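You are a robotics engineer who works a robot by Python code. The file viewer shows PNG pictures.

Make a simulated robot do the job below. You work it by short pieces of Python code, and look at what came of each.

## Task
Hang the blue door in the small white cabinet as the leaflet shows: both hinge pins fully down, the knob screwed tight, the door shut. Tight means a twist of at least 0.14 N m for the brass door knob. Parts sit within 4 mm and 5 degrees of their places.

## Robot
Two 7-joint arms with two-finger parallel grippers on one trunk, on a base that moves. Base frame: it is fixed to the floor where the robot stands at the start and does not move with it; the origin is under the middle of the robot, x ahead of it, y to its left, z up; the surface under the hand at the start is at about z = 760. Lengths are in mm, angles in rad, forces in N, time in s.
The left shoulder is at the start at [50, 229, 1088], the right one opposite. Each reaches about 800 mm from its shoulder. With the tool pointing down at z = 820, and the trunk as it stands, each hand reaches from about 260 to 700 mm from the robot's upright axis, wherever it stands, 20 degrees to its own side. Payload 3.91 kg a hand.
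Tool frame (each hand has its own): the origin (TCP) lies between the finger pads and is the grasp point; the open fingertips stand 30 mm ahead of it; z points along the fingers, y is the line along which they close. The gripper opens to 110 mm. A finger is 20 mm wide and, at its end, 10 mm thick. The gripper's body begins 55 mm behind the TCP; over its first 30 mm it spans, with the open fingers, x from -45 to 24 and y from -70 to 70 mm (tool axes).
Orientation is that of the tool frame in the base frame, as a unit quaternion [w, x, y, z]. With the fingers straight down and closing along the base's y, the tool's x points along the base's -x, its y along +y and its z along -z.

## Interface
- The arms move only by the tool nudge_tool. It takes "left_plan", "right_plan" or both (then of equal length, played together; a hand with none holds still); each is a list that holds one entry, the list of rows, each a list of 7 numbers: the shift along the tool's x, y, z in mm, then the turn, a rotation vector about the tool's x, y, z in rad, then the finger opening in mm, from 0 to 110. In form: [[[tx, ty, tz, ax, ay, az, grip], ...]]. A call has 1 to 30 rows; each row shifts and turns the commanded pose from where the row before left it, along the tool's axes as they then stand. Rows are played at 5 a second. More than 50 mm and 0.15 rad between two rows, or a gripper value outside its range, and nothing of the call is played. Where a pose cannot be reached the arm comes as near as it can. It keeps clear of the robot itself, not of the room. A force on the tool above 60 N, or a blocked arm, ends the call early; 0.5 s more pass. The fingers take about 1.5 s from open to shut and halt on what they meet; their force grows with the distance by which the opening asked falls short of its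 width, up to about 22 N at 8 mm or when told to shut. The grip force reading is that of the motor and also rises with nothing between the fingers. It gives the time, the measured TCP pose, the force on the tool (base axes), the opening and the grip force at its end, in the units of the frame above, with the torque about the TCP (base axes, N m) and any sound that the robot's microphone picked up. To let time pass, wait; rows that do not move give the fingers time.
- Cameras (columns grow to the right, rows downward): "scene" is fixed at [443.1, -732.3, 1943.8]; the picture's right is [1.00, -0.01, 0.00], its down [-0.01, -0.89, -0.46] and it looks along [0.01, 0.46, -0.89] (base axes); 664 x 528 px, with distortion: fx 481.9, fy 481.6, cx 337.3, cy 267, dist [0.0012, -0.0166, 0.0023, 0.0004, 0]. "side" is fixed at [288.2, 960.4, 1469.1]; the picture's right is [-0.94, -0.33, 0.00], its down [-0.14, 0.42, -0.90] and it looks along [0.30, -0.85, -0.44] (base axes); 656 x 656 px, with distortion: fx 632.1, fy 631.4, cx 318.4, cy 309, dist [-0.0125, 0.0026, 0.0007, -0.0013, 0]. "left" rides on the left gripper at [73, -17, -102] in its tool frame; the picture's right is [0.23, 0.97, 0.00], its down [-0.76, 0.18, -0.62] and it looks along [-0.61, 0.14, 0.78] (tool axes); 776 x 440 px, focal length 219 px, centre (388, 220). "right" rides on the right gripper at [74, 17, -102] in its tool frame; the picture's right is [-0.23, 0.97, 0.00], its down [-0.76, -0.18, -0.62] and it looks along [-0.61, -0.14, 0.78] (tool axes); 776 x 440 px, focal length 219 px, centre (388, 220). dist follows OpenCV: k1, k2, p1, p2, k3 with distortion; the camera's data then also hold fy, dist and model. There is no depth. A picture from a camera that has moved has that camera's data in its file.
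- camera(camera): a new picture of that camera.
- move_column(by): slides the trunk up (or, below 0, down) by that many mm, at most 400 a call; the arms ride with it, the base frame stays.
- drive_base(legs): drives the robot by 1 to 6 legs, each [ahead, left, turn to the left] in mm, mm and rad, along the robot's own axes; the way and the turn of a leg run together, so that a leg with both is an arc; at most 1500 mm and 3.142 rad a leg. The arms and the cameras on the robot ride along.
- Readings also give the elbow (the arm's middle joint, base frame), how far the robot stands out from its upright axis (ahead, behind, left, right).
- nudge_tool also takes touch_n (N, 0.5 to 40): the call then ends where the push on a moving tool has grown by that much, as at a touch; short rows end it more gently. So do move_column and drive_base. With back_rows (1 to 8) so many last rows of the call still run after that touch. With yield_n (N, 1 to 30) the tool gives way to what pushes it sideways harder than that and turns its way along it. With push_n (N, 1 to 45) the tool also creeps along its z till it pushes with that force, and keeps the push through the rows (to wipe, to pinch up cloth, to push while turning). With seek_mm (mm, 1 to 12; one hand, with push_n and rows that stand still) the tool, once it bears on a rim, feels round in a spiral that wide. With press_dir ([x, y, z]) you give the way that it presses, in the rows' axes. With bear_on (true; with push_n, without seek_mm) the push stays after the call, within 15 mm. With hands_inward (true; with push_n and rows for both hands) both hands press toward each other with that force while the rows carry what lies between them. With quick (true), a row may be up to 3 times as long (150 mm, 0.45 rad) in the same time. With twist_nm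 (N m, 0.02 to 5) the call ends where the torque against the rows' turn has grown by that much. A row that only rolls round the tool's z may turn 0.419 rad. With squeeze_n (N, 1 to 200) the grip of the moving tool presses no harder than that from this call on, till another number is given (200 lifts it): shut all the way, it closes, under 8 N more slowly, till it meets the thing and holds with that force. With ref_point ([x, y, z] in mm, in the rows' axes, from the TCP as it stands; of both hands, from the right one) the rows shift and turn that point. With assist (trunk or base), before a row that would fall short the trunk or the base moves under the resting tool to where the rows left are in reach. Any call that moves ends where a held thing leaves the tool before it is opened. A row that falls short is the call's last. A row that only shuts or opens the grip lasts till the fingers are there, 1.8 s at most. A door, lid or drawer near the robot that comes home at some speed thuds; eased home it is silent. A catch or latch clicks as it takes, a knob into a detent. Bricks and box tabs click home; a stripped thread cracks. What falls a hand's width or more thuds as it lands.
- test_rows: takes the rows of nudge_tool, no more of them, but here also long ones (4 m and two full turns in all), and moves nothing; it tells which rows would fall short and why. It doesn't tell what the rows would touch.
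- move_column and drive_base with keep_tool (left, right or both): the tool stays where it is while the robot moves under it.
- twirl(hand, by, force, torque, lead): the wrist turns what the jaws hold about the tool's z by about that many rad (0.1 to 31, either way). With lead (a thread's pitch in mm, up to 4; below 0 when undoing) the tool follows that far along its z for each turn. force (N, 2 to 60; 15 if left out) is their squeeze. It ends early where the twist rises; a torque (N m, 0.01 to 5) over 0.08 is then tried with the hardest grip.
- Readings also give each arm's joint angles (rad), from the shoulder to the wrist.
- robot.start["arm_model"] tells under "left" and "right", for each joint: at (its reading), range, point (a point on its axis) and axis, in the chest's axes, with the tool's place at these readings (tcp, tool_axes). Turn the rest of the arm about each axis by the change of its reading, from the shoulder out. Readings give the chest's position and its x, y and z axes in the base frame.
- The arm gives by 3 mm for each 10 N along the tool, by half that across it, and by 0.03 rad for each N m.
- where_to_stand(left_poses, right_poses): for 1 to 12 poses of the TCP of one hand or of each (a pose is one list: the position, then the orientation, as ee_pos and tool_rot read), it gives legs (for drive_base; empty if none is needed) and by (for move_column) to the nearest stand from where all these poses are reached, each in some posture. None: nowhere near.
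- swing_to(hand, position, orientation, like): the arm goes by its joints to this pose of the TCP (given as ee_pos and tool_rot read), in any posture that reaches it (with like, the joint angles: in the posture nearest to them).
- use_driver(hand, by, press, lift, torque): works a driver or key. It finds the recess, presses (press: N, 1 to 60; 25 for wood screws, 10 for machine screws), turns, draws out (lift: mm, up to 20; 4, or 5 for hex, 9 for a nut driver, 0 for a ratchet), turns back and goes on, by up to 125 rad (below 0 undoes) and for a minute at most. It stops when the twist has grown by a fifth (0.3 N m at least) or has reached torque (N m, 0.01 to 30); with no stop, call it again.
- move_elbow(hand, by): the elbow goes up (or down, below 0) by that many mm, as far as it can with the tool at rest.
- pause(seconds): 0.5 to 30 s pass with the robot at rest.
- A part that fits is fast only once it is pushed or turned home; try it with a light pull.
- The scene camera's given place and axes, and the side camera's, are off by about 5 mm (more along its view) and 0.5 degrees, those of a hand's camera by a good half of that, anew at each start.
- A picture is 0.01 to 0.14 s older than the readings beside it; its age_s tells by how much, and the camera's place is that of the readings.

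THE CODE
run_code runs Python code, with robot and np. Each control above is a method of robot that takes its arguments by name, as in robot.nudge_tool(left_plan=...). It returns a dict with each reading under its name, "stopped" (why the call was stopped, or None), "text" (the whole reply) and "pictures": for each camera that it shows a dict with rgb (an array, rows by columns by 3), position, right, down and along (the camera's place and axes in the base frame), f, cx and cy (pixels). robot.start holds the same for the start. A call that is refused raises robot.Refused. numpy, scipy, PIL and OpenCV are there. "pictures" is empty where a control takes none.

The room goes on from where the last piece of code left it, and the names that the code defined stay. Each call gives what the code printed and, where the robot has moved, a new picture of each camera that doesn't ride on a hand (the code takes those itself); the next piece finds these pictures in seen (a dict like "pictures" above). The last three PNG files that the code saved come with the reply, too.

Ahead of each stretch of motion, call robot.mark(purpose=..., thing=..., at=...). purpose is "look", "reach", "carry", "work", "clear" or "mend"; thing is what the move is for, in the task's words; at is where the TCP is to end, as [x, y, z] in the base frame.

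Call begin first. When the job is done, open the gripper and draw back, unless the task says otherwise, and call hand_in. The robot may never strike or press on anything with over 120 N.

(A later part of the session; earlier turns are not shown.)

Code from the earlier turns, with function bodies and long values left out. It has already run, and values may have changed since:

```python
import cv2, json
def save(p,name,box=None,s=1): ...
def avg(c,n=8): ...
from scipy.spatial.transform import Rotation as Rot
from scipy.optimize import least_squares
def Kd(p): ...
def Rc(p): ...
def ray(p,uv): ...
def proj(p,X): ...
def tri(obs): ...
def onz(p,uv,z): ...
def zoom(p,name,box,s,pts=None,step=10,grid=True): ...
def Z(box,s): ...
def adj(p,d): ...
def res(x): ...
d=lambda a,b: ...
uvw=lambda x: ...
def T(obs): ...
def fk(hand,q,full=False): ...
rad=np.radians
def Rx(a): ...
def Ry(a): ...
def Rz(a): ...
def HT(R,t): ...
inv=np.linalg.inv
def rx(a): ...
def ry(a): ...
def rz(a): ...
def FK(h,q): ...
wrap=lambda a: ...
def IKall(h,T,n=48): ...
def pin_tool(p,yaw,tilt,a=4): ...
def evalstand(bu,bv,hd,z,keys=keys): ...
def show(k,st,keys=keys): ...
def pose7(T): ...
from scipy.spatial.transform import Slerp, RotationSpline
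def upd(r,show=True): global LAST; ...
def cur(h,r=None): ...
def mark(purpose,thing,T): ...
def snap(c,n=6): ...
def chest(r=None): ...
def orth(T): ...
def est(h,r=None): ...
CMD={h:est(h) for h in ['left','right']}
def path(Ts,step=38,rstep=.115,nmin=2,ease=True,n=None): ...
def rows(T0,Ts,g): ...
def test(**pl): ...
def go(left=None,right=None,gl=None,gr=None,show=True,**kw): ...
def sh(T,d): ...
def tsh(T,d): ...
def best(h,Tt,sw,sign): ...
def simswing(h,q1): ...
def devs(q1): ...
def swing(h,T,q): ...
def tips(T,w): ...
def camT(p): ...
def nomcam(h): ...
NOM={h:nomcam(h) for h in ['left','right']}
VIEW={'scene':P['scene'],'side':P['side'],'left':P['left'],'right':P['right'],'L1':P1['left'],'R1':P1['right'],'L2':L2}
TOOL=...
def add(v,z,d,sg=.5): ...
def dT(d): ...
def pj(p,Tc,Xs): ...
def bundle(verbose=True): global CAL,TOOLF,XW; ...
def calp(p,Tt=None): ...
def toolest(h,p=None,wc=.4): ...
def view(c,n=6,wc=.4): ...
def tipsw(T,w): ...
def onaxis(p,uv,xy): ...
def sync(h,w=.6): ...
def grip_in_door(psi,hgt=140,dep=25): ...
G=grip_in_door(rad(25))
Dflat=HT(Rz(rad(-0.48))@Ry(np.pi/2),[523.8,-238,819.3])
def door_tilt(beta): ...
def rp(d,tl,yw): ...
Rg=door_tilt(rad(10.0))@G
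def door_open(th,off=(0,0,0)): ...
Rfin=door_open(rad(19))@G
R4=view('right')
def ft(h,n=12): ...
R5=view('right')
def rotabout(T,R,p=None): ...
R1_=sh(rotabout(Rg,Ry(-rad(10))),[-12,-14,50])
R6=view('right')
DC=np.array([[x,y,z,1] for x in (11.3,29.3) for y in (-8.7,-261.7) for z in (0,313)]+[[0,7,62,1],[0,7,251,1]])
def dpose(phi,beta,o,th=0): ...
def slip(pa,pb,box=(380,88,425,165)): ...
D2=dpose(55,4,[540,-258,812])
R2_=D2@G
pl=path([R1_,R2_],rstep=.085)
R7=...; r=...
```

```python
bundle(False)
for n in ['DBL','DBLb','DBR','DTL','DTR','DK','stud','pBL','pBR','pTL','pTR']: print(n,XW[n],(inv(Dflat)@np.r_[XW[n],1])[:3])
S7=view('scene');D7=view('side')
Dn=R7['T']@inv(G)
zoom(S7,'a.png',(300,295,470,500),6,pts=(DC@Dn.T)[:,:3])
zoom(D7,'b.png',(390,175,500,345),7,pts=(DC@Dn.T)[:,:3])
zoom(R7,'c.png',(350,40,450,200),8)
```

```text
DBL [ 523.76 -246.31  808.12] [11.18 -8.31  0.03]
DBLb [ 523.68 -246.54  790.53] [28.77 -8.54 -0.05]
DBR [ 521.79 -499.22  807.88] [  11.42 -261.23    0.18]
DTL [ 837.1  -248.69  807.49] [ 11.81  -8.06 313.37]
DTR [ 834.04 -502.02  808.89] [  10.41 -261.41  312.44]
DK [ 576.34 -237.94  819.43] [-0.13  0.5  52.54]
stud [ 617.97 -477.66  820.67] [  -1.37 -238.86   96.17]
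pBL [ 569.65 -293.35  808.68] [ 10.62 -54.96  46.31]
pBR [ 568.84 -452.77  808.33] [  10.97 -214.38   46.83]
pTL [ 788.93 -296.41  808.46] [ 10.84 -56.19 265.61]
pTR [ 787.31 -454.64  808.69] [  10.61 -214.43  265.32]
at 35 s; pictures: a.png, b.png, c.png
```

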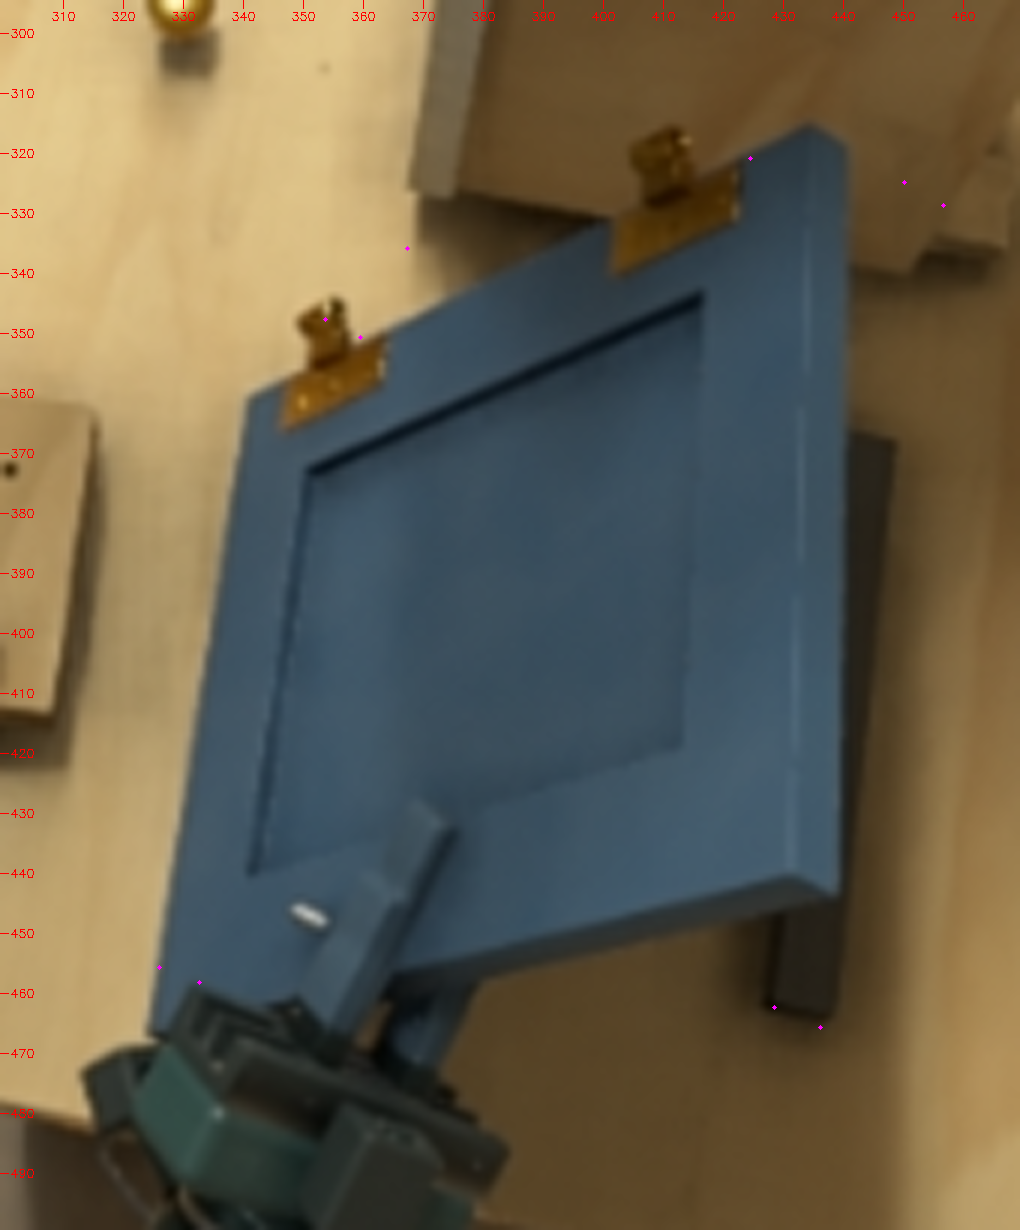

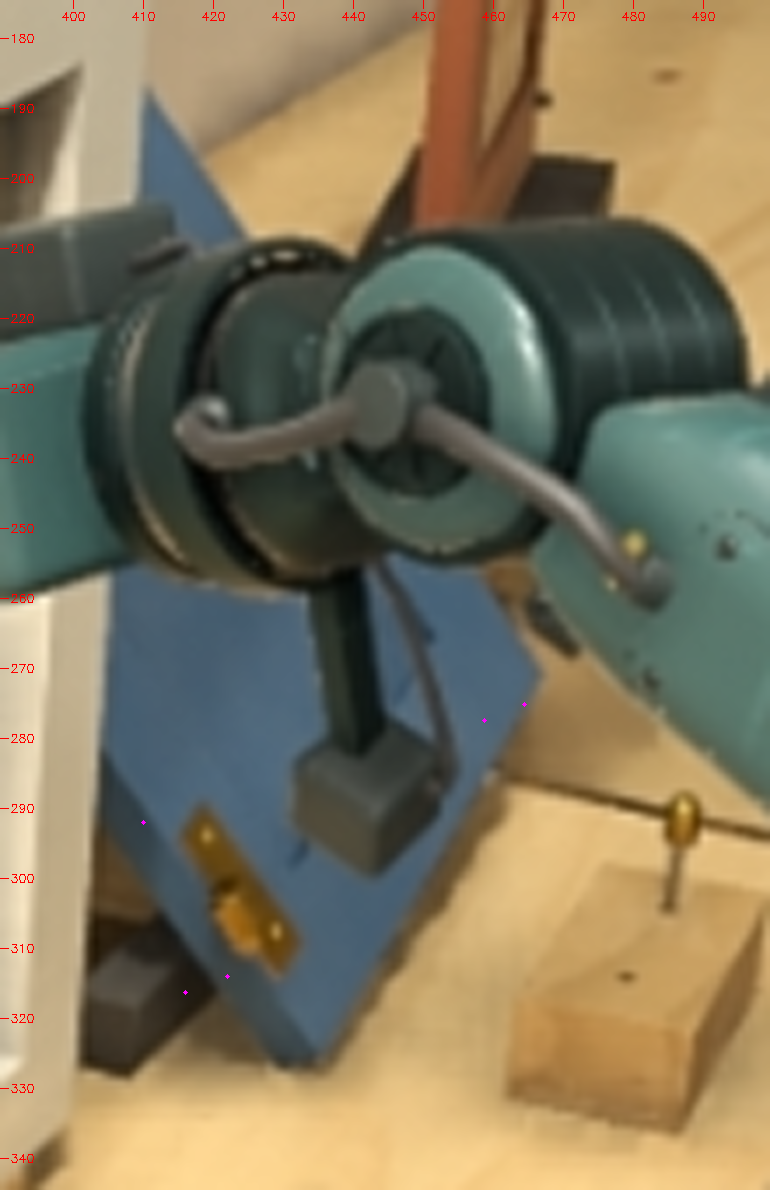

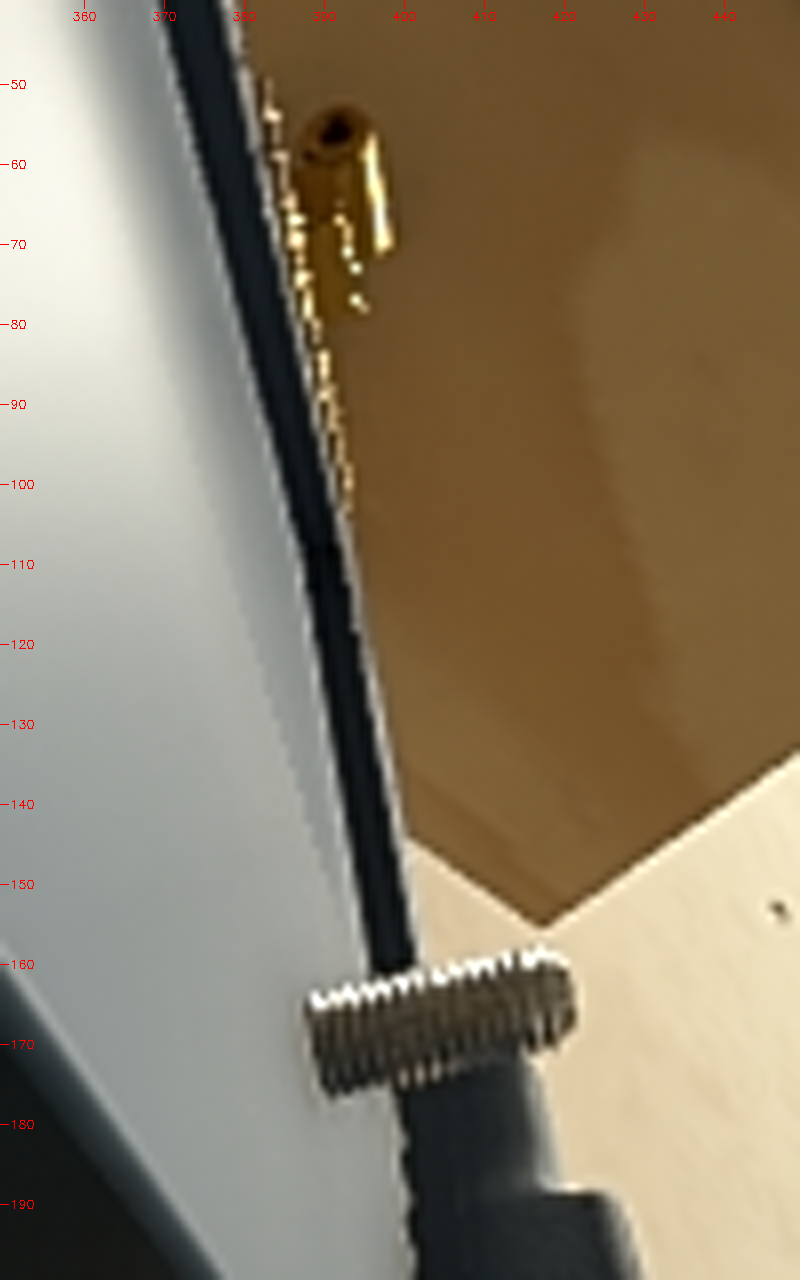

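```python
DM=dict(DBL=[11.2,-8.4,0],DBLb=[29.2,-8.4,0],DBR=[11.2,-261.4,0],DBRb=[29.2,-261.4,0],DTL=[11.2,-8.4,313],DTLb=[29.2,-8.4,313],DTR=[11.2,-261.4,313],DTRb=[29.2,-261.4,313],
 pBL=[11.2,-55.2,46.7],pBR=[11.2,-214.6,46.7],pTL=[11.2,-55.2,266],pTR=[11.2,-214.6,266],stud=[-1.4,-238.8,96.2],stud0=[11.2,-238.8,96.2],K2lo=[0,0,52.5],K1lo=[0,0,241.5])
def fitdoor(obs,D0,Tt=None,sg=.5):
    def f(x):
        Dd=D0@dT(x);r=[(proj(p,(Dd@np.r_[DM[n] if isinstance(n,str) else n,1])[:3])[0]-uv)/sg for p,n,uv in obs];r=list(np.ravel(r))
        if Tt is not None:
            g=inv(Dd)@Tt;r+=[(g[0,3]-20.2)/.7,g[1,1]/.004,g[2,1]/.004]
        return r
    s=least_squares(f,np.zeros(6),x_scale=[1,1,1,.01,.01,.01],loss='soft_l1');print('res',np.array(f(s.x)).round(1)*sg);return D0@dT(s.x)
a=Z((300,295),6);b=Z((390,175),7);c=Z((350,40),8)
D_7=fitdoor([(S7,'DBL',a(248,396)),(S7,'DTL',a(810,122)),(S7,'DTR',a(792,873)),(S7,'DBR',a(148,1033)),(S7,'pBL',a(308,467)),(S7,'pTL',a(705,288)),(S7,'pTR',a(682,745)),(S7,'pBR',a(247,877)),(D7,'DBL',b(328,1051)),(D7,'DBR',b(543,676)),(R7,'K1lo',c(337,131)),(R7,'stud',c(558,997)),(R7,'stud0',c(318,1045))],Dn,R7['T'])
print((DC@D_7.T)[:,:3]);g=inv(D_7)@R7['T'];print(g,np.degrees(np.arctan2(g[2,2],g[1,2])))
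print('cam in door',(g@CAL['right'])[:3,3],(g@NOM['right'])[:3,3],'body corner',g@[24,0,-58,1])
```

```text
res [-0.1  -0.05 -0.1  -0.1   0.25 -0.15  0.25  0.05 -0.8   0.2  -0.1  -0.1   0.25  0.25 -0.05  0.15 -0.7   0.3  -0.25 -0.7   0.05  0.25  2.55 -0.95
 -1.45  0.5   0.05 -0.05 -0.05]
[[ 521.85 -294.74  772.58]
 [ 702.1  -235.81 1021.6 ]
 [ 534.79 -542.56  821.85]
 [ 715.04 -483.63 1070.86]
 [ 536.53 -296.02  762.26]
 [ 716.78 -237.1  1011.27]
 [ 549.48 -543.84  811.52]
 [ 729.73 -484.92 1060.54]
 [ 547.53 -266.88  825.33]
 [ 656.37 -231.3   975.7 ]]
[[   0.     -1.     -0.     20.3 ]
 [   0.59   -0.      0.81 -240.17]
 [  -0.81   -0.      0.59  141.6 ]
 [   0.      0.      0.      1.  ]] 35.98356701813791
cam in door [   3.05 -278.39   23.79] [   3.37 -279.12   21.62] body corner [  20.33 -273.01   88.1     1.  ]
at 35 s; pictures: none, as the robot has not moved
```

```python
def gd(psi,s,h):
    psi=rad(psi);z=np.array([0,np.cos(psi),np.sin(psi)]);y=np.array([-1.,0,0]);x=np.cross(y,z)
    return HT(np.c_[x,y,z],[20.2,-s,h])
def rng(h,Tt,dz,sign,nm):
    B=sh(chest(),[0,0,dz]);sol=[o for o in sorted(IKall(h,inv(B)@Tt,24),key=lambda o:o[1]) if o[2][5]*sign>0 and .6<o[1]<2.5 and o[2][1]<1.57]
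    print(nm)
    for o in sol[::2]: print('    sw',round(o[1],2),'m',round(o[0],2),o[2],(B@np.r_[o[3],1])[:3].round())
Dst=HT(Rz(-rad(8)),[512,-283,760])
for dz in [0,110]:
    print('=====dz',dz)
    rng('right',Dst@gd(0,240,141),dz,1,'stand side')
    for psi in [-45,-60]:
        rng('right',Dst@gd(psi,180,293),dz,1,f'stand top {psi}')
        rng('right',door_open(rad(22))@gd(psi,180,293),dz,1,f'fin {psi}')
    rng('left',pin_tool([443,-409.5,837],rad(-45),rad(20)),dz,-1,'pin2')
    rng('left',pin_tool([560,114.6,927],rad(11),rad(20)),dz,-1,'low')
    rng('left',pin_tool([560,114.6,1185],rad(11),rad(20)),dz,-1,'top')
```

```text
=====dz 0
stand side
    sw 0.79 m 0.38 [-0.1   0.75  0.47  1.49 -0.84  1.62  1.73] [ 182. -642.  867.]
    sw 1.31 m 0.6 [-0.3   1.08  0.24  1.49 -0.44  1.41  1.45] [ 175. -702.  947.]
    sw 1.83 m 0.68 [-0.4   1.42 -0.06  1.49  0.01  1.33  1.09] [ 205. -727. 1038.]
stand top -45
    sw 0.79 m 0.23 [ 0.55  1.1   0.13  1.85 -1.23  1.78  2.51] [ 286. -681.  981.]
    sw 1.31 m 0.6 [ 0.77  1.51 -0.41  1.85 -0.92  1.4   2.3 ] [ 236. -723. 1082.]
fin -45
    sw 0.79 m 0.12 [ 1.33  0.12 -0.71  1.7  -2.06  1.66 -2.88] [ 444. -389. 1030.]
    sw 1.31 m 0.25 [ 1.65  0.36 -1.14  1.7  -1.73  1.28 -2.75] [ 449. -455. 1120.]
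    sw 1.83 m 0.24 [ 2.06  0.42 -1.66  1.7  -1.38  0.88 -2.76] [ 416. -481. 1224.]
stand top -60
    sw 0.79 m 0.03 [ 0.81  1.07 -0.09  1.86 -1.36  1.97  2.59] [ 317. -668. 1000.]
    sw 1.31 m 0.43 [ 1.62  1.43 -1.2   1.86 -1.08  1.57  2.45] [ 265. -712. 1099.]
fin -60
    sw 0.79 m 0.08 [ 1.44  0.01 -0.71  1.49 -2.02  1.89 -2.92] [ 442. -353. 1063.]
    sw 1.31 m 0.17 [ 1.72  0.22 -1.14  1.49 -1.63  1.55 -2.83] [ 447. -413. 1141.]
    sw 1.83 m 0.12 [ 2.07  0.28 -1.62  1.49 -1.23  1.19 -2.88] [ 417. -439. 1232.]
pin2
    sw 0.79 m 0.34 [ 0.7  -0.06 -1.48  1.75 -0.13 -0.88  0.89] [251.  25. 855.]
    sw 1.31 m 0.32 [ 1.1  -0.09 -1.8   1.75 -0.12 -0.93  1.41] [322.  32. 945.]
    sw 1.83 m 0.17 [ 1.47 -0.23 -2.09  1.75 -0.08 -0.98  1.91] [ 354.   -4. 1049.]
low
    sw 0.79 m 0.38 [ 0.45  0.64 -0.51  2.13  0.05 -1.16  0.77] [134. 221. 867.]
    sw 1.31 m 0.38 [ 0.92  0.96 -1.12  2.13  0.08 -1.13  1.28] [152. 291. 978.]
    sw 1.83 m 0.38 [ 1.71  0.95 -2.05  2.13  0.09 -1.09  1.8 ] [ 187.  297. 1107.]
top
    sw 0.79 m 0.32 [ 1.26  0.6  -0.52  2.01  0.54 -1.69  0.66] [ 262.  236. 1024.]
    sw 1.31 m 0.5 [ 1.69  0.9  -1.12  2.01  0.81 -1.4   1.01] [ 200.  289. 1122.]
    sw 1.83 m 0.5 [ 2.4   0.91 -1.98  2.01  0.98 -1.05  1.3 ] [ 140.  279. 1234.]
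=====dz 110
stand side
    sw 0.79 m 0.28 [-0.03  0.66  0.34  1.19 -0.96  1.72  1.44] [ 193. -615.  957.]
    sw 1.31 m 0.49 [-0.09  0.94 -0.05  1.19 -0.54  1.52  1.22] [ 196. -671. 1014.]
    sw 1.83 m 0.58 [ 0.13  1.21 -0.69  1.19 -0.08  1.43  0.94] [ 230. -700. 1080.]
    sw 2.36 m 0.53 [ 1.02  1.28 -1.98  1.19  0.39  1.48  0.64] [ 286. -695. 1137.]
stand top -45
    sw 0.79 m 0.3 [ 0.18  0.93  0.29  1.91 -1.42  1.71  2.31] [ 244. -664. 1025.]
    sw 1.31 m 0.61 [-0.05  1.34  0.19  1.91 -1.11  1.29  2.18] [ 220. -720. 1131.]
fin -45
    sw 0.79 m 0.08 [ 1.07  0.2  -0.81  1.83 -2.2   1.5  -2.92] [ 422. -418. 1065.]
    sw 1.31 m 0.29 [ 1.44  0.41 -1.25  1.83 -1.94  1.13 -2.71] [ 447. -473. 1166.]
    sw 1.83 m 0.42 [ 1.88  0.44 -1.77  1.83 -1.7   0.73 -2.59] [ 435. -482. 1284.]
    sw 2.36 m 0.32 [ 2.28  0.26 -2.24  1.83 -1.34  0.31 -2.63] [ 389. -443. 1386.]
stand top -60
    sw 0.79 m 0.13 [ 0.36  0.95  0.13  1.95 -1.59  1.88  2.42] [ 274. -658. 1038.]
    sw 1.31 m 0.56 [ 0.41  1.37 -0.22  1.95 -1.3   1.44  2.37] [ 247. -715. 1146.]
fin -60
    sw 0.79 m 0.07 [ 1.18  0.09 -0.81  1.65 -2.14  1.76 -2.94] [ 430. -380. 1094.]
    sw 1.31 m 0.22 [ 1.51  0.29 -1.24  1.65 -1.79  1.4  -2.79] [ 452. -433. 1187.]
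    sw 1.83 m 0.23 [ 1.9   0.32 -1.72  1.65 -1.44  1.01 -2.77] [ 437. -446. 1294.]
    sw 2.36 m 0.05 [ 2.26  0.18 -2.18  1.65 -0.96  0.65 -2.96] [ 388. -415. 1387.]
pin2
    sw 0.79 m 0.36 [ 0.6  -0.05 -1.59  1.48 -0.44 -0.63  1.15] [224.  23. 943.]
    sw 1.31 m 0.28 [ 0.94 -0.12 -1.96  1.48 -0.43 -0.78  1.65] [ 295.   17. 1012.]
    sw 1.83 m 0.1 [ 1.24 -0.3  -2.3   1.48 -0.34 -0.92  2.09] [ 334.  -27. 1090.]
low
    sw 0.79 m 0.56 [ 0.25  0.61 -0.56  1.95 -0.21 -0.87  0.92] [ 93. 202. 951.]
    sw 1.31 m 0.56 [ 0.7   0.89 -1.18  1.95 -0.25 -0.98  1.45] [ 138.  273. 1043.]
    sw 1.83 m 0.55 [ 1.37  0.87 -2.02  1.95 -0.22 -1.08  1.95] [ 203.  285. 1149.]
top
    sw 0.79 m 0.36 [ 0.88  0.63 -0.49  2.16  0.36 -1.52  0.69] [ 215.  236. 1051.]
    sw 1.31 m 0.36 [ 1.35  0.96 -1.09  2.16  0.53 -1.31  1.12] [ 182.  298. 1165.]
    sw 1.83 m 0.36 [ 2.15  0.97 -2.03  2.16  0.61 -1.06  1.54] [ 157.  294. 1297.]
at 35 s; pictures: none, as the robot has not moved
```

```python
g7=inv(D_7)@R7['T'];cb=np.array([29.2,-8.4,0]);c0=(D_7@np.r_[cb,1])[:3]
sl=Slerp([0,1],Rot.from_matrix([D_7[:3,:3],Rz(-rad(5))@Rx(-rad(1.3))]))
n=13;w=np.ones(n);w[[0,-1]]=.35;w[[1,-2]]=.7;ts=np.cumsum(w)/w.sum()
off=CMD['right']@inv(R7['T'])
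plS=[]
for t in np.clip(ts,0,1):
    R=sl(t).as_matrix();Dd=HT(R,c0-R@cb)
    gg=rotabout(g7,Rx(-rad(34)*t));Tt=Dd@gg;plS.append(Tt)
    Wr=Tt[:3,3]-190*Tt[:3,2]
    print(Tt[:3,3],'W',Wr.round(),'dnb',np.hypot(max(Wr[1]+692,0),Wr[2]-822).round(),'cam',(Tt@NOM['right'])[:3,3].round(),'free corner',(Dd@np.r_[DM['DBRb'],1])[:3].round())
print(CMD['right'][:3,3],CMD['right'][:3,3]-190*CMD['right'][:3,2])
Dst=HT(Rz(-rad(5)),c0-Rz(-rad(5))@cb)
def gd2(psi,s,h): return gd(psi,s,h)@HT(Rz(np.pi),[0,0,0])
for psi in [-55,-70,-85]:
    rng('right',Dst@gd2(psi,165,293+55),0,1,f'above {psi}')
    rng('right',Dst@gd2(psi,165,293),0,1,f'stand top {psi}')
    rng('right',door_open(rad(21))@gd2(psi,165,293),0,1,f'fin {psi}')
r=test(right=plS)
```

```text
[ 618.94 -496.44  925.82] W [ 565. -669.  868.] dnb 51.0 cam [ 540. -557.  847.] free corner [ 548. -544.  811.]
[ 611.63 -498.39  926.93] W [ 563. -673.  871.] dnb 52.0 cam [ 537. -562.  846.] free corner [ 545. -544.  808.]
[ 601.11 -501.14  927.99] W [ 559. -679.  875.] dnb 55.0 cam [ 532. -569.  846.] free corner [ 541. -545.  805.]
[ 590.54 -503.84  928.41] W [ 554. -684.  879.] dnb 58.0 cam [ 527. -576.  845.] free corner [ 537. -546.  802.]
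[ 579.94 -506.48  928.2 ] W [ 549. -689.  884.] dnb 62.0 cam [ 522. -582.  844.] free corner [ 534. -546.  798.]
[ 569.35 -509.04  927.36] W [ 543. -693.  888.] dnb 66.0 cam [ 517. -589.  843.] free corner [ 530. -547.  795.]
[ 558.82 -511.53  925.88] W [ 536. -697.  892.] dnb 70.0 cam [ 511. -595.  842.] free corner [ 527. -547.  791.]
[ 548.37 -513.93  923.78] W [ 529. -701.  896.] dnb 74.0 cam [ 506. -601.  841.] free corner [ 524. -547.  786.]
[ 538.04 -516.23  921.07] W [ 521. -704.  899.] dnb 77.0 cam [ 500. -606.  839.] free corner [ 521. -547.  782.]
[ 527.87 -518.43  917.74] W [ 512. -707.  902.] dnb 80.0 cam [ 495. -612.  838.] free corner [ 519. -548.  778.]
[ 517.89 -520.51  913.82] W [ 502. -710.  905.] dnb 83.0 cam [ 489. -617.  836.] free corner [ 516. -548.  773.]
[ 511.04 -521.91  910.73] W [ 495. -711.  906.] dnb 84.0 cam [ 484. -620.  834.] free corner [ 515. -548.  770.]
[ 507.65 -522.58  909.07] W [ 491. -712.  907.] dnb 85.0 cam [ 482. -622.  834.] free corner [ 514. -548.  768.]
[ 623.36 -495.54  924.54] [ 567.47 -667.32  865.65]
above -55
    sw 0.79 m 0.06 [ 1.11  1.09 -0.3   1.74 -1.23  1.95 -0.54] [ 337. -664. 1039.]
    sw 1.31 m 0.41 [ 2.04  1.35 -1.54  1.74 -0.93  1.59 -0.73] [ 279. -703. 1129.]
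stand top -55
    sw 0.79 m 0.09 [ 0.82  1.06 -0.11  1.82 -1.32  1.91 -0.6 ] [ 320. -665.  998.]
    sw 1.31 m 0.48 [ 1.56  1.41 -1.16  1.82 -1.03  1.53 -0.76] [ 271. -710. 1096.]
fin -55
    sw 0.79 m 0.22 [ 1.42  0.02 -0.72  1.49 -2.04  1.79  0.19] [ 442. -356. 1057.]
    sw 1.31 m 0.56 [ 1.7   0.22 -1.15  1.49 -1.65  1.45  0.29] [ 448. -415. 1136.]
    sw 1.83 m 0.69 [ 2.05  0.29 -1.63  1.49 -1.25  1.09  0.24] [ 419. -439. 1228.]
    sw 2.36 m 0.46 [ 2.39  0.18 -2.11  1.49 -0.73  0.79  0.  ] [ 362. -422. 1308.]
above -70
    sw 1.05 m 0.03 [ 1.52  1.15 -0.83  1.73 -1.23  1.98 -0.54] [ 336. -669. 1095.]
    sw 1.57 m 0.39 [ 2.55  1.19 -2.14  1.73 -0.94  1.62 -0.74] [ 280. -686. 1192.]
stand top -70
    sw 1.05 m 0.09 [ 1.21  1.17 -0.62  1.83 -1.33  1.92 -0.57] [ 325. -676. 1057.]
    sw 1.57 m 0.45 [ 2.43  1.27 -2.12  1.83 -1.03  1.53 -0.73] [ 278. -696. 1164.]
fin -70
    sw 0.79 m 0.0 [ 1.52 -0.11 -0.71  1.24 -2.05  2.    0.12] [ 432. -318. 1089.]
    sw 1.31 m 0.3 [ 1.76  0.07 -1.14  1.24 -1.6   1.71  0.2 ] [ 439. -368. 1155.]
    sw 1.83 m 0.53 [ 2.05  0.13 -1.6   1.24 -1.18  1.41  0.14] [ 415. -390. 1232.]
    sw 2.36 m 0.45 [ 2.34  0.05 -2.06  1.24 -0.69  1.16 -0.04] [ 366. -378. 1298.]
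above -85
    sw 1.31 m 0.0 [ 1.94  1.11 -1.35  1.72 -1.25  2.01 -0.55] [ 338. -660. 1148.]
    sw 1.83 m 0.2 [ 2.7   0.99 -2.37  1.72 -0.96  1.65 -0.74] [ 283. -654. 1247.]
stand top -85
    sw 1.31 m 0.08 [ 1.71  1.17 -1.23  1.83 -1.34  1.93 -0.54] [ 333. -671. 1115.]
    sw 1.83 m 0.17 [ 2.63  1.06 -2.4   1.83 -1.05  1.54 -0.7 ] [ 287. -666. 1224.]
fin -85
    sw 1.31 m 0.06 [ 1.82 -0.12 -1.14  0.92 -1.63  1.95  0.08] [ 419. -314. 1171.]
    sw 1.83 m 0.29 [ 2.04 -0.07 -1.59  0.92 -1.17  1.72  0.03] [ 402. -330. 1227.]
    sw 2.36 m 0.28 [ 2.26 -0.12 -2.04  0.92 -0.7   1.53 -0.1 ] [ 367. -322. 1275.]
every row is in reach
at 35 s; pictures: scene, side
```

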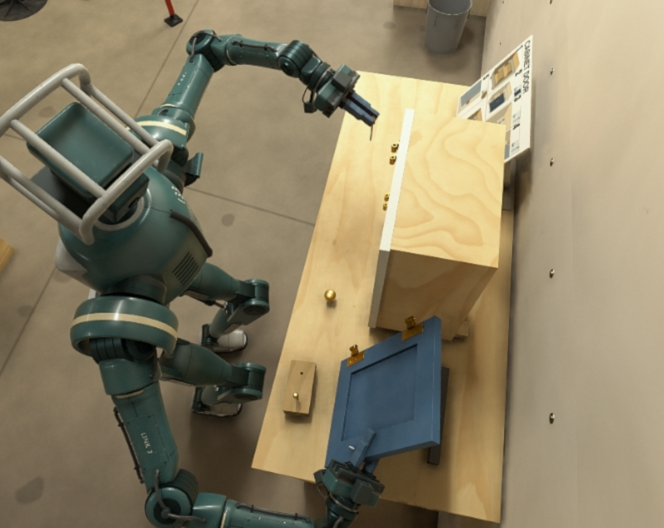

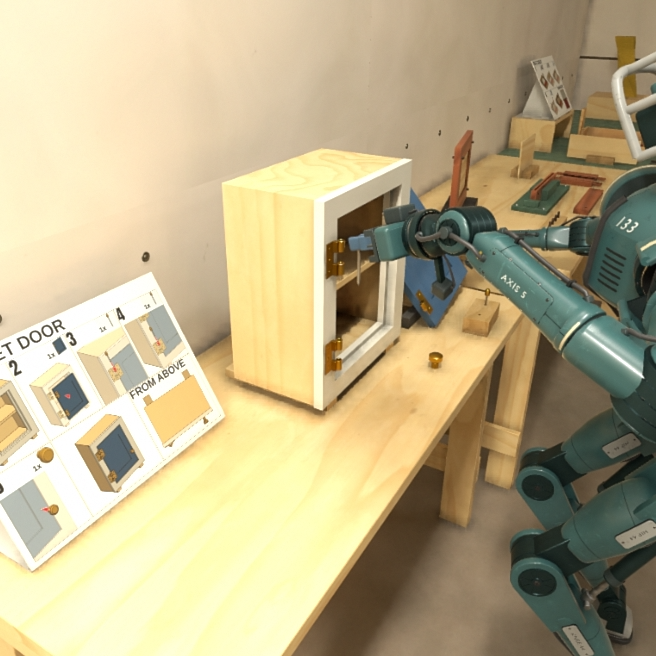

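```python
plS=[]
for t in np.clip(ts,0,1):
    R=sl(t).as_matrix();Dd=HT(R,c0-R@cb)
    gg=rotabout(g7,Rx(-rad(42)*t**.8));Tt=Dd@gg;plS.append(Tt)
print([round(float(np.linalg.norm(x[3:6])),3) for x in rows(CMD['right'],plS,0)])
r=test(right=plS)
if 'every row' in r['text']:
    mark('mend','blue door',plS[-1])
    r=go(right=plS+[plS[-1]]*2)
    R8=view('right');S8=view('scene');D8=view('side')
    zoom(S8,'a.png',(280,250,430,510),5,pts=(DC@Dd.T)[:,:3])
    zoom(D8,'b.png',(390,130,510,345),6,pts=(DC@Dd.T)[:,:3])
    zoom(R8,'c.png',(0,0,776,440),2,pts=(DC@Dd.T)[:,:3],step=50)
```

```text
[0.042, 0.065, 0.081, 0.076, 0.073, 0.071, 0.069, 0.068, 0.067, 0.066, 0.066, 0.046, 0.023]
every row is in reach
stopped: None t 37.6
left uvw [ 480.96  167.68 1136.4 ] z [ 0.88 -0.33 -0.34] F [-0.66 -0.24 -1.  ] M [ 0.   -0.02  0.01] w 11.1 22.0 
   q [ 1.64  1.41 -1.26  2.03  1.62 -0.69  0.14] E [  54.  334. 1098.]
right uvw [ 507.02 -522.89  911.6 ] z [ 0.08  0.99 -0.09] F [-1.46 -2.76 -1.5 ] M [0.42 0.09 0.24] w 18.9 21.7 
   q [-0.25  1.45 -0.13  1.48 -0.1   1.35  1.2 ] E [ 212. -724. 1041.]
right joints allow a turn about the tool's z of: [1.745, -4.887]
right meas-cmd [-0.91 -0.63  2.39] [2.03 0.06 0.34]
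at 38 s; pictures: scene, side, a.png, b.png, c.png
```

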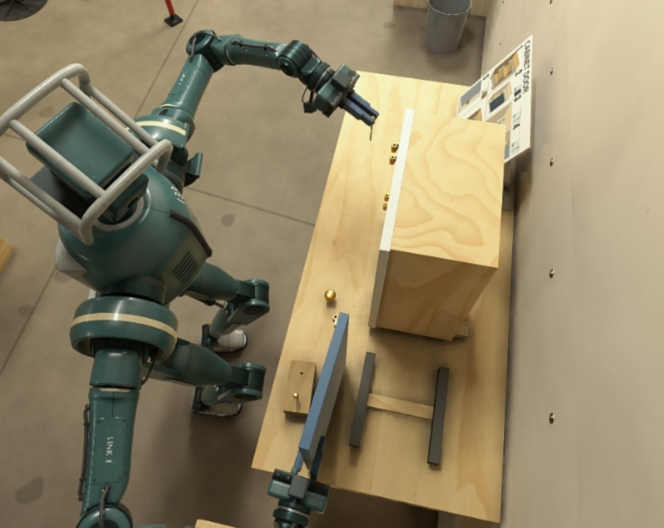

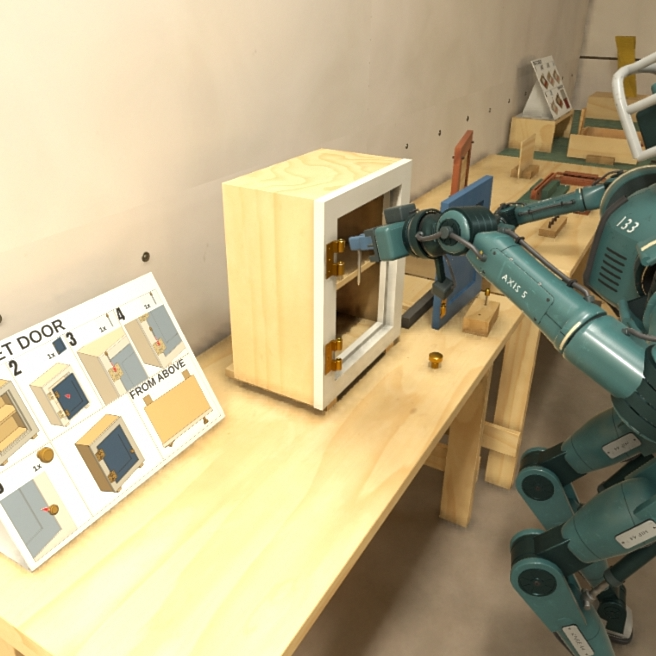

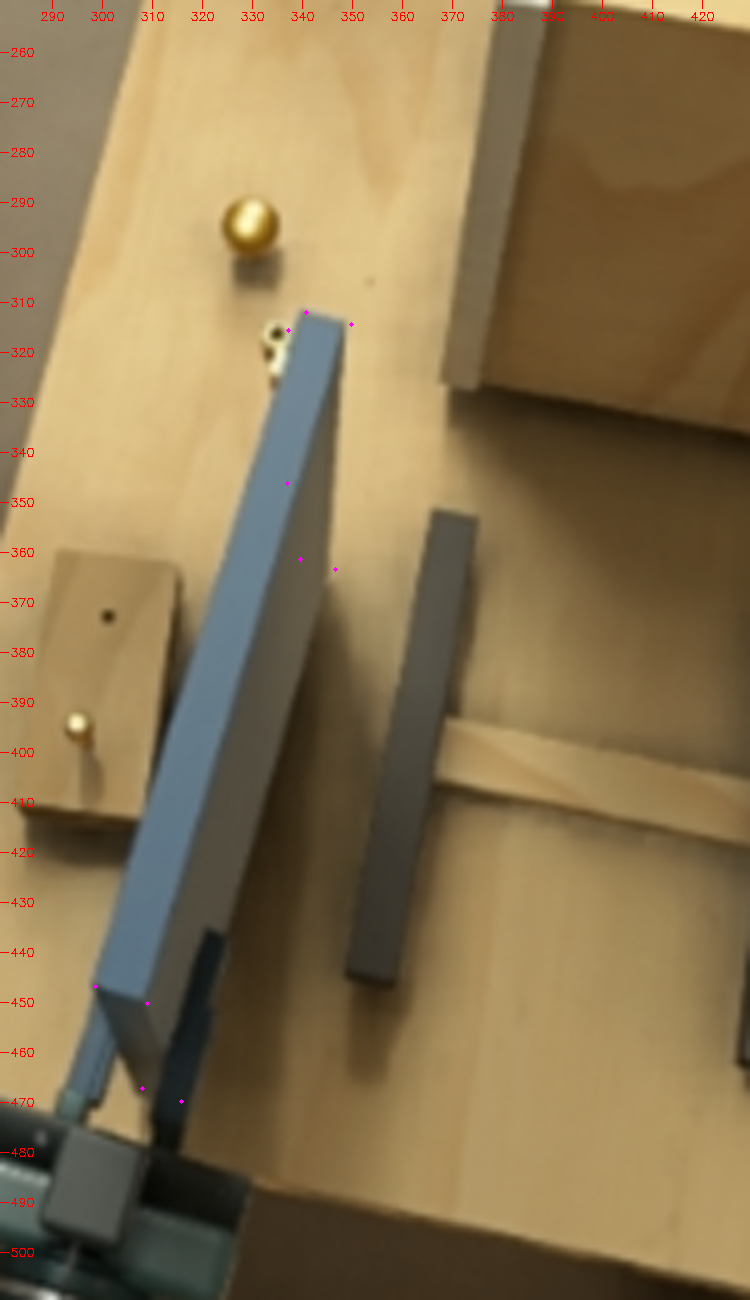

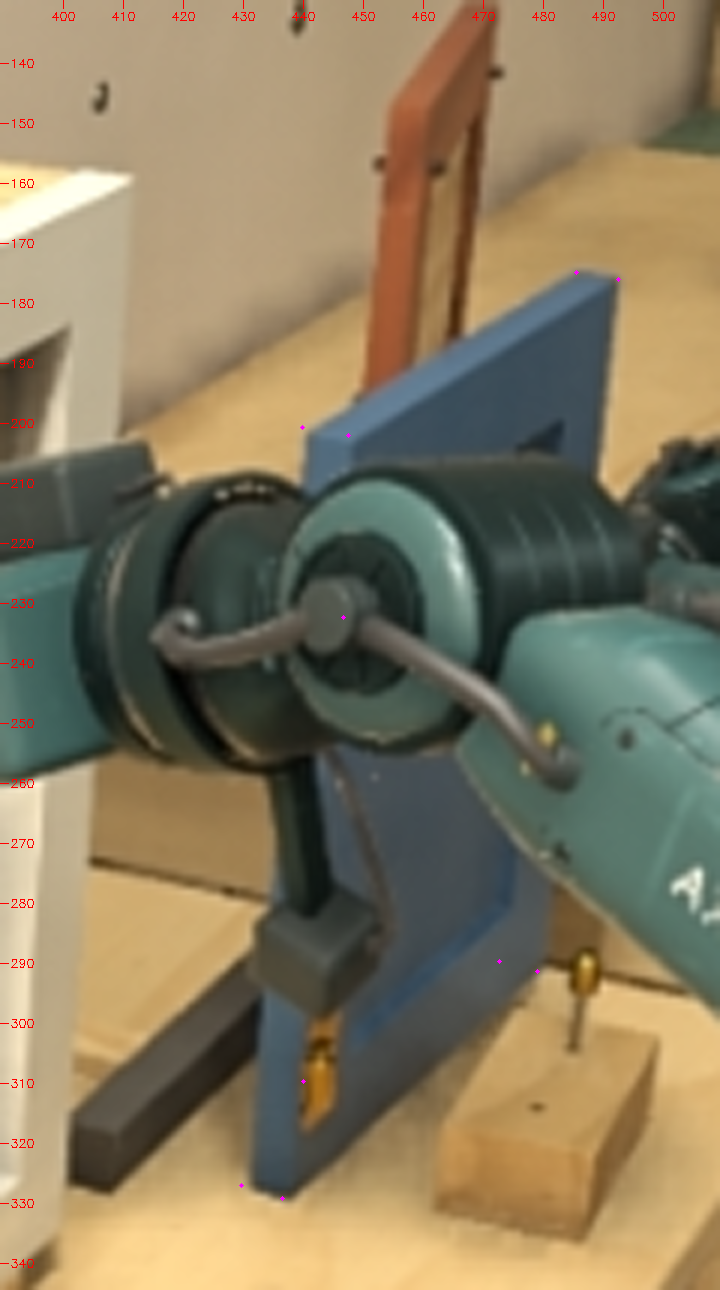

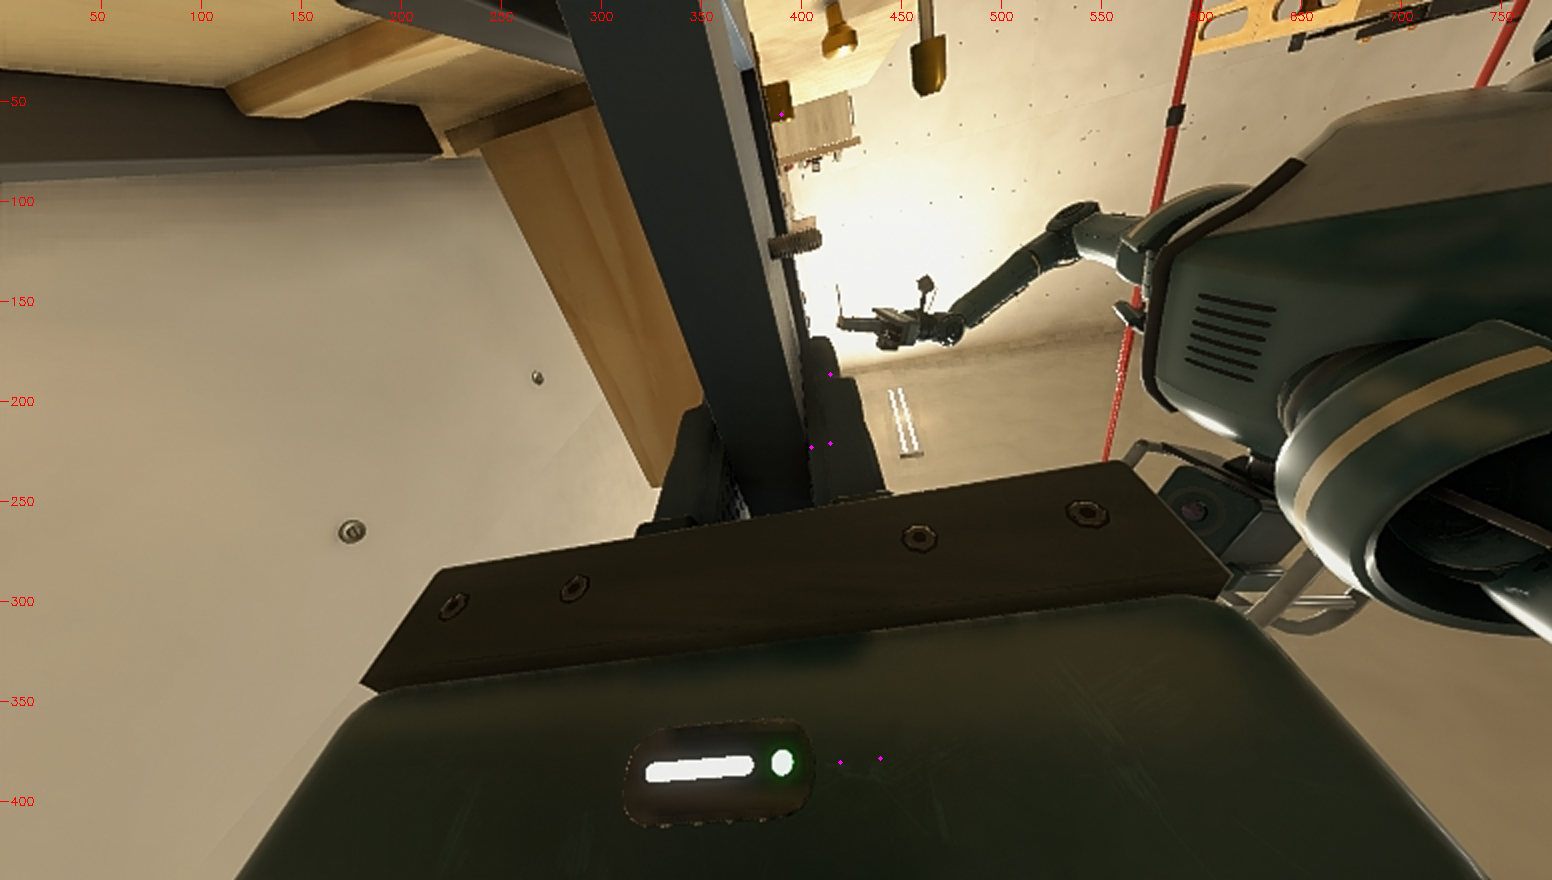

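```python
a=Z((280,250),5);b=Z((390,130),6)
D_8=fitdoor([(S8,'DTL',a(300,309)),(S8,'DTLb',a(347,321)),(S8,'DTR',a(95,985)),(S8,'DTRb',a(144,1001)),(D8,'DBL',b(291,1200)),(D8,'DBLb',b(250,1189)),(D8,'DTR',b(619,277)),(D8,'DTRb',b(578,270)),(D8,'DTL',b(353,438)),(D8,'DTLb',b(306,430)),(R8,'stud',(410.5,118.5))],Dd,est('right'))
print((DC@D_8.T)[:,:3],np.degrees(Rot.from_matrix(D_8[:3,:3]).as_rotvec()))
A=CMD['right'];ax=-A[:3,1]
tgt=sh(rotabout(A,Rot.from_rotvec(ax*rad(4.6)).as_matrix()),[-1,-8,-13])
pl=path([A,tgt],n=9,ease=False)
mark('mend','blue door',tgt)
r=go(right=pl,touch_n=4)
```

```text
res [ 0.05  0.25 -0.25  0.25 -0.1  -0.1   0.45 -0.15 -0.15 -0.2  -0.15 -0.4  -0.15 -0.15 -0.3  -0.05 -0.05  0.05  0.15  0.    0.2  -0.1  -0.15  0.15
  0.3 ]
[[ 515.85 -296.41  761.72]
 [ 517.08 -287.15 1074.58]
 [ 495.76 -548.5   769.26]
 [ 496.99 -539.24 1082.12]
 [ 533.79 -297.84  761.69]
 [ 535.03 -288.58 1074.55]
 [ 513.7  -549.93  769.23]
 [ 514.94 -540.67 1082.09]
 [ 506.08 -278.03  823.24]
 [ 506.82 -272.44 1012.16]] [-1.7   0.16 -4.56]
stopped: stopped in row 7 (right hand): the force on the tool changed by as much as was asked; the commanded pose now lies on the row's line, as far along as the tool got t 39.6
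left uvw [ 481.02  167.9  1136.2 ] z [ 0.88 -0.32 -0.34] F [-0.36  0.23 -0.3 ] M [0.02 0.04 0.  ] w 11.1 21.7 
   q [ 1.64  1.41 -1.26  2.03  1.62 -0.69  0.14] E [  54.  334. 1098.]
right uvw [ 506.12 -526.86  904.  ] z [ 0.08  1.   -0.06] F [-0.36  0.23 -2.5 ] M [-0.24  0.01  0.03] w 19.0 21.5 
   q [-0.18  1.38 -0.17  1.43 -0.13  1.39  1.21] E [ 210. -722. 1026.]
right joints allow a turn about the tool's z of: [1.92, -4.887]
stopped in row 7 (right hand): the force on the tool changed by as much as was asked; the commanded pose now lies on the row's line, as far along as the tool got
right meas-cmd [-0.16  2.91  7.72] [-0.47  0.11  0.35]
at 40 s; pictures: scene, side
```

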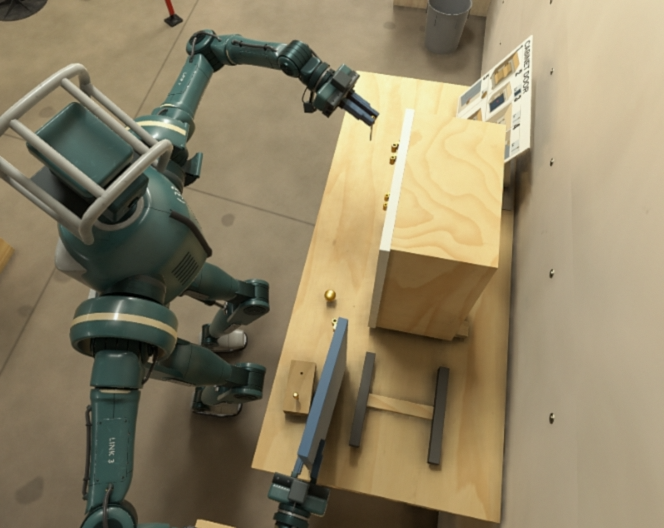

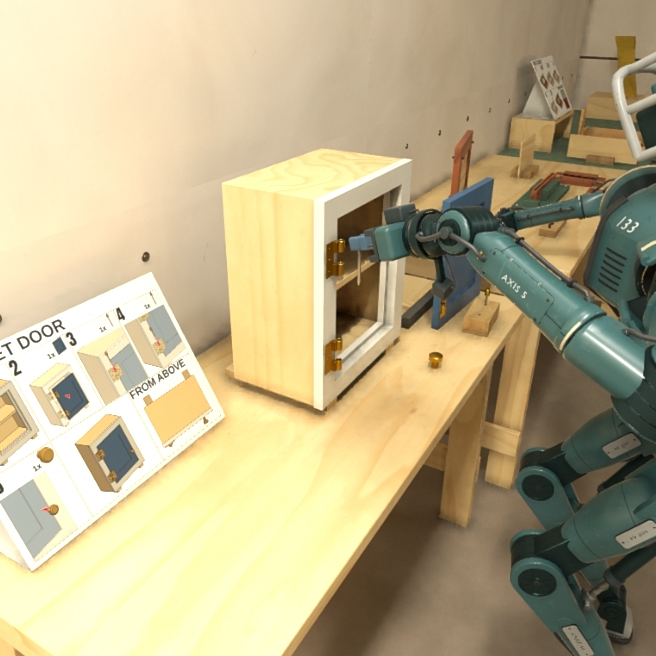

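```python
A=CMD['right']
r=go(right=[A]*4,gr=[17,24,42,42])
R9=view('right');S9=view('scene');D9=view('side')
Dd=rotabout(D_8,Rot.from_rotvec(D_8[:3,0]*rad(1.7)).as_matrix(),(D_8@np.r_[cb,1])[:3])
zoom(S9,'a.png',(280,290,400,510),6,pts=(DC@Dd.T)[:,:3])
zoom(D9,'b.png',(390,160,510,345),7,pts=(DC@Dd.T)[:,:3])
zoom(R9,'c.png',(0,0,776,440),2,pts=(DC@Dd.T)[:,:3],step=50)
```

```text
stopped: None t 42.0
left uvw [ 481.    167.99 1136.3 ] z [ 0.88 -0.32 -0.34] F [ 0.15  0.75 -0.6 ] M [-0.02  0.04  0.01] w 11.1 22.5 
   q [ 1.64  1.41 -1.26  2.03  1.62 -0.69  0.14] E [  52.  335. 1099.]
right uvw [ 507.   -528.62  902.3 ] z [ 0.08  0.99 -0.07] F [-0.26  0.25 -0.1 ] M [ 0.    0.03 -0.02] w 41.7 0.1 
   q [-0.17  1.39 -0.17  1.42 -0.14  1.39  1.21] E [ 213. -722. 1027.]
right joints allow a turn about the tool's z of: [1.92, -4.887]
right meas-cmd [ 0.76 -1.38 -1.39] [-0.87  0.12 -0.05]
at 42 s; pictures: scene, side, a.png, b.png, c.png
```

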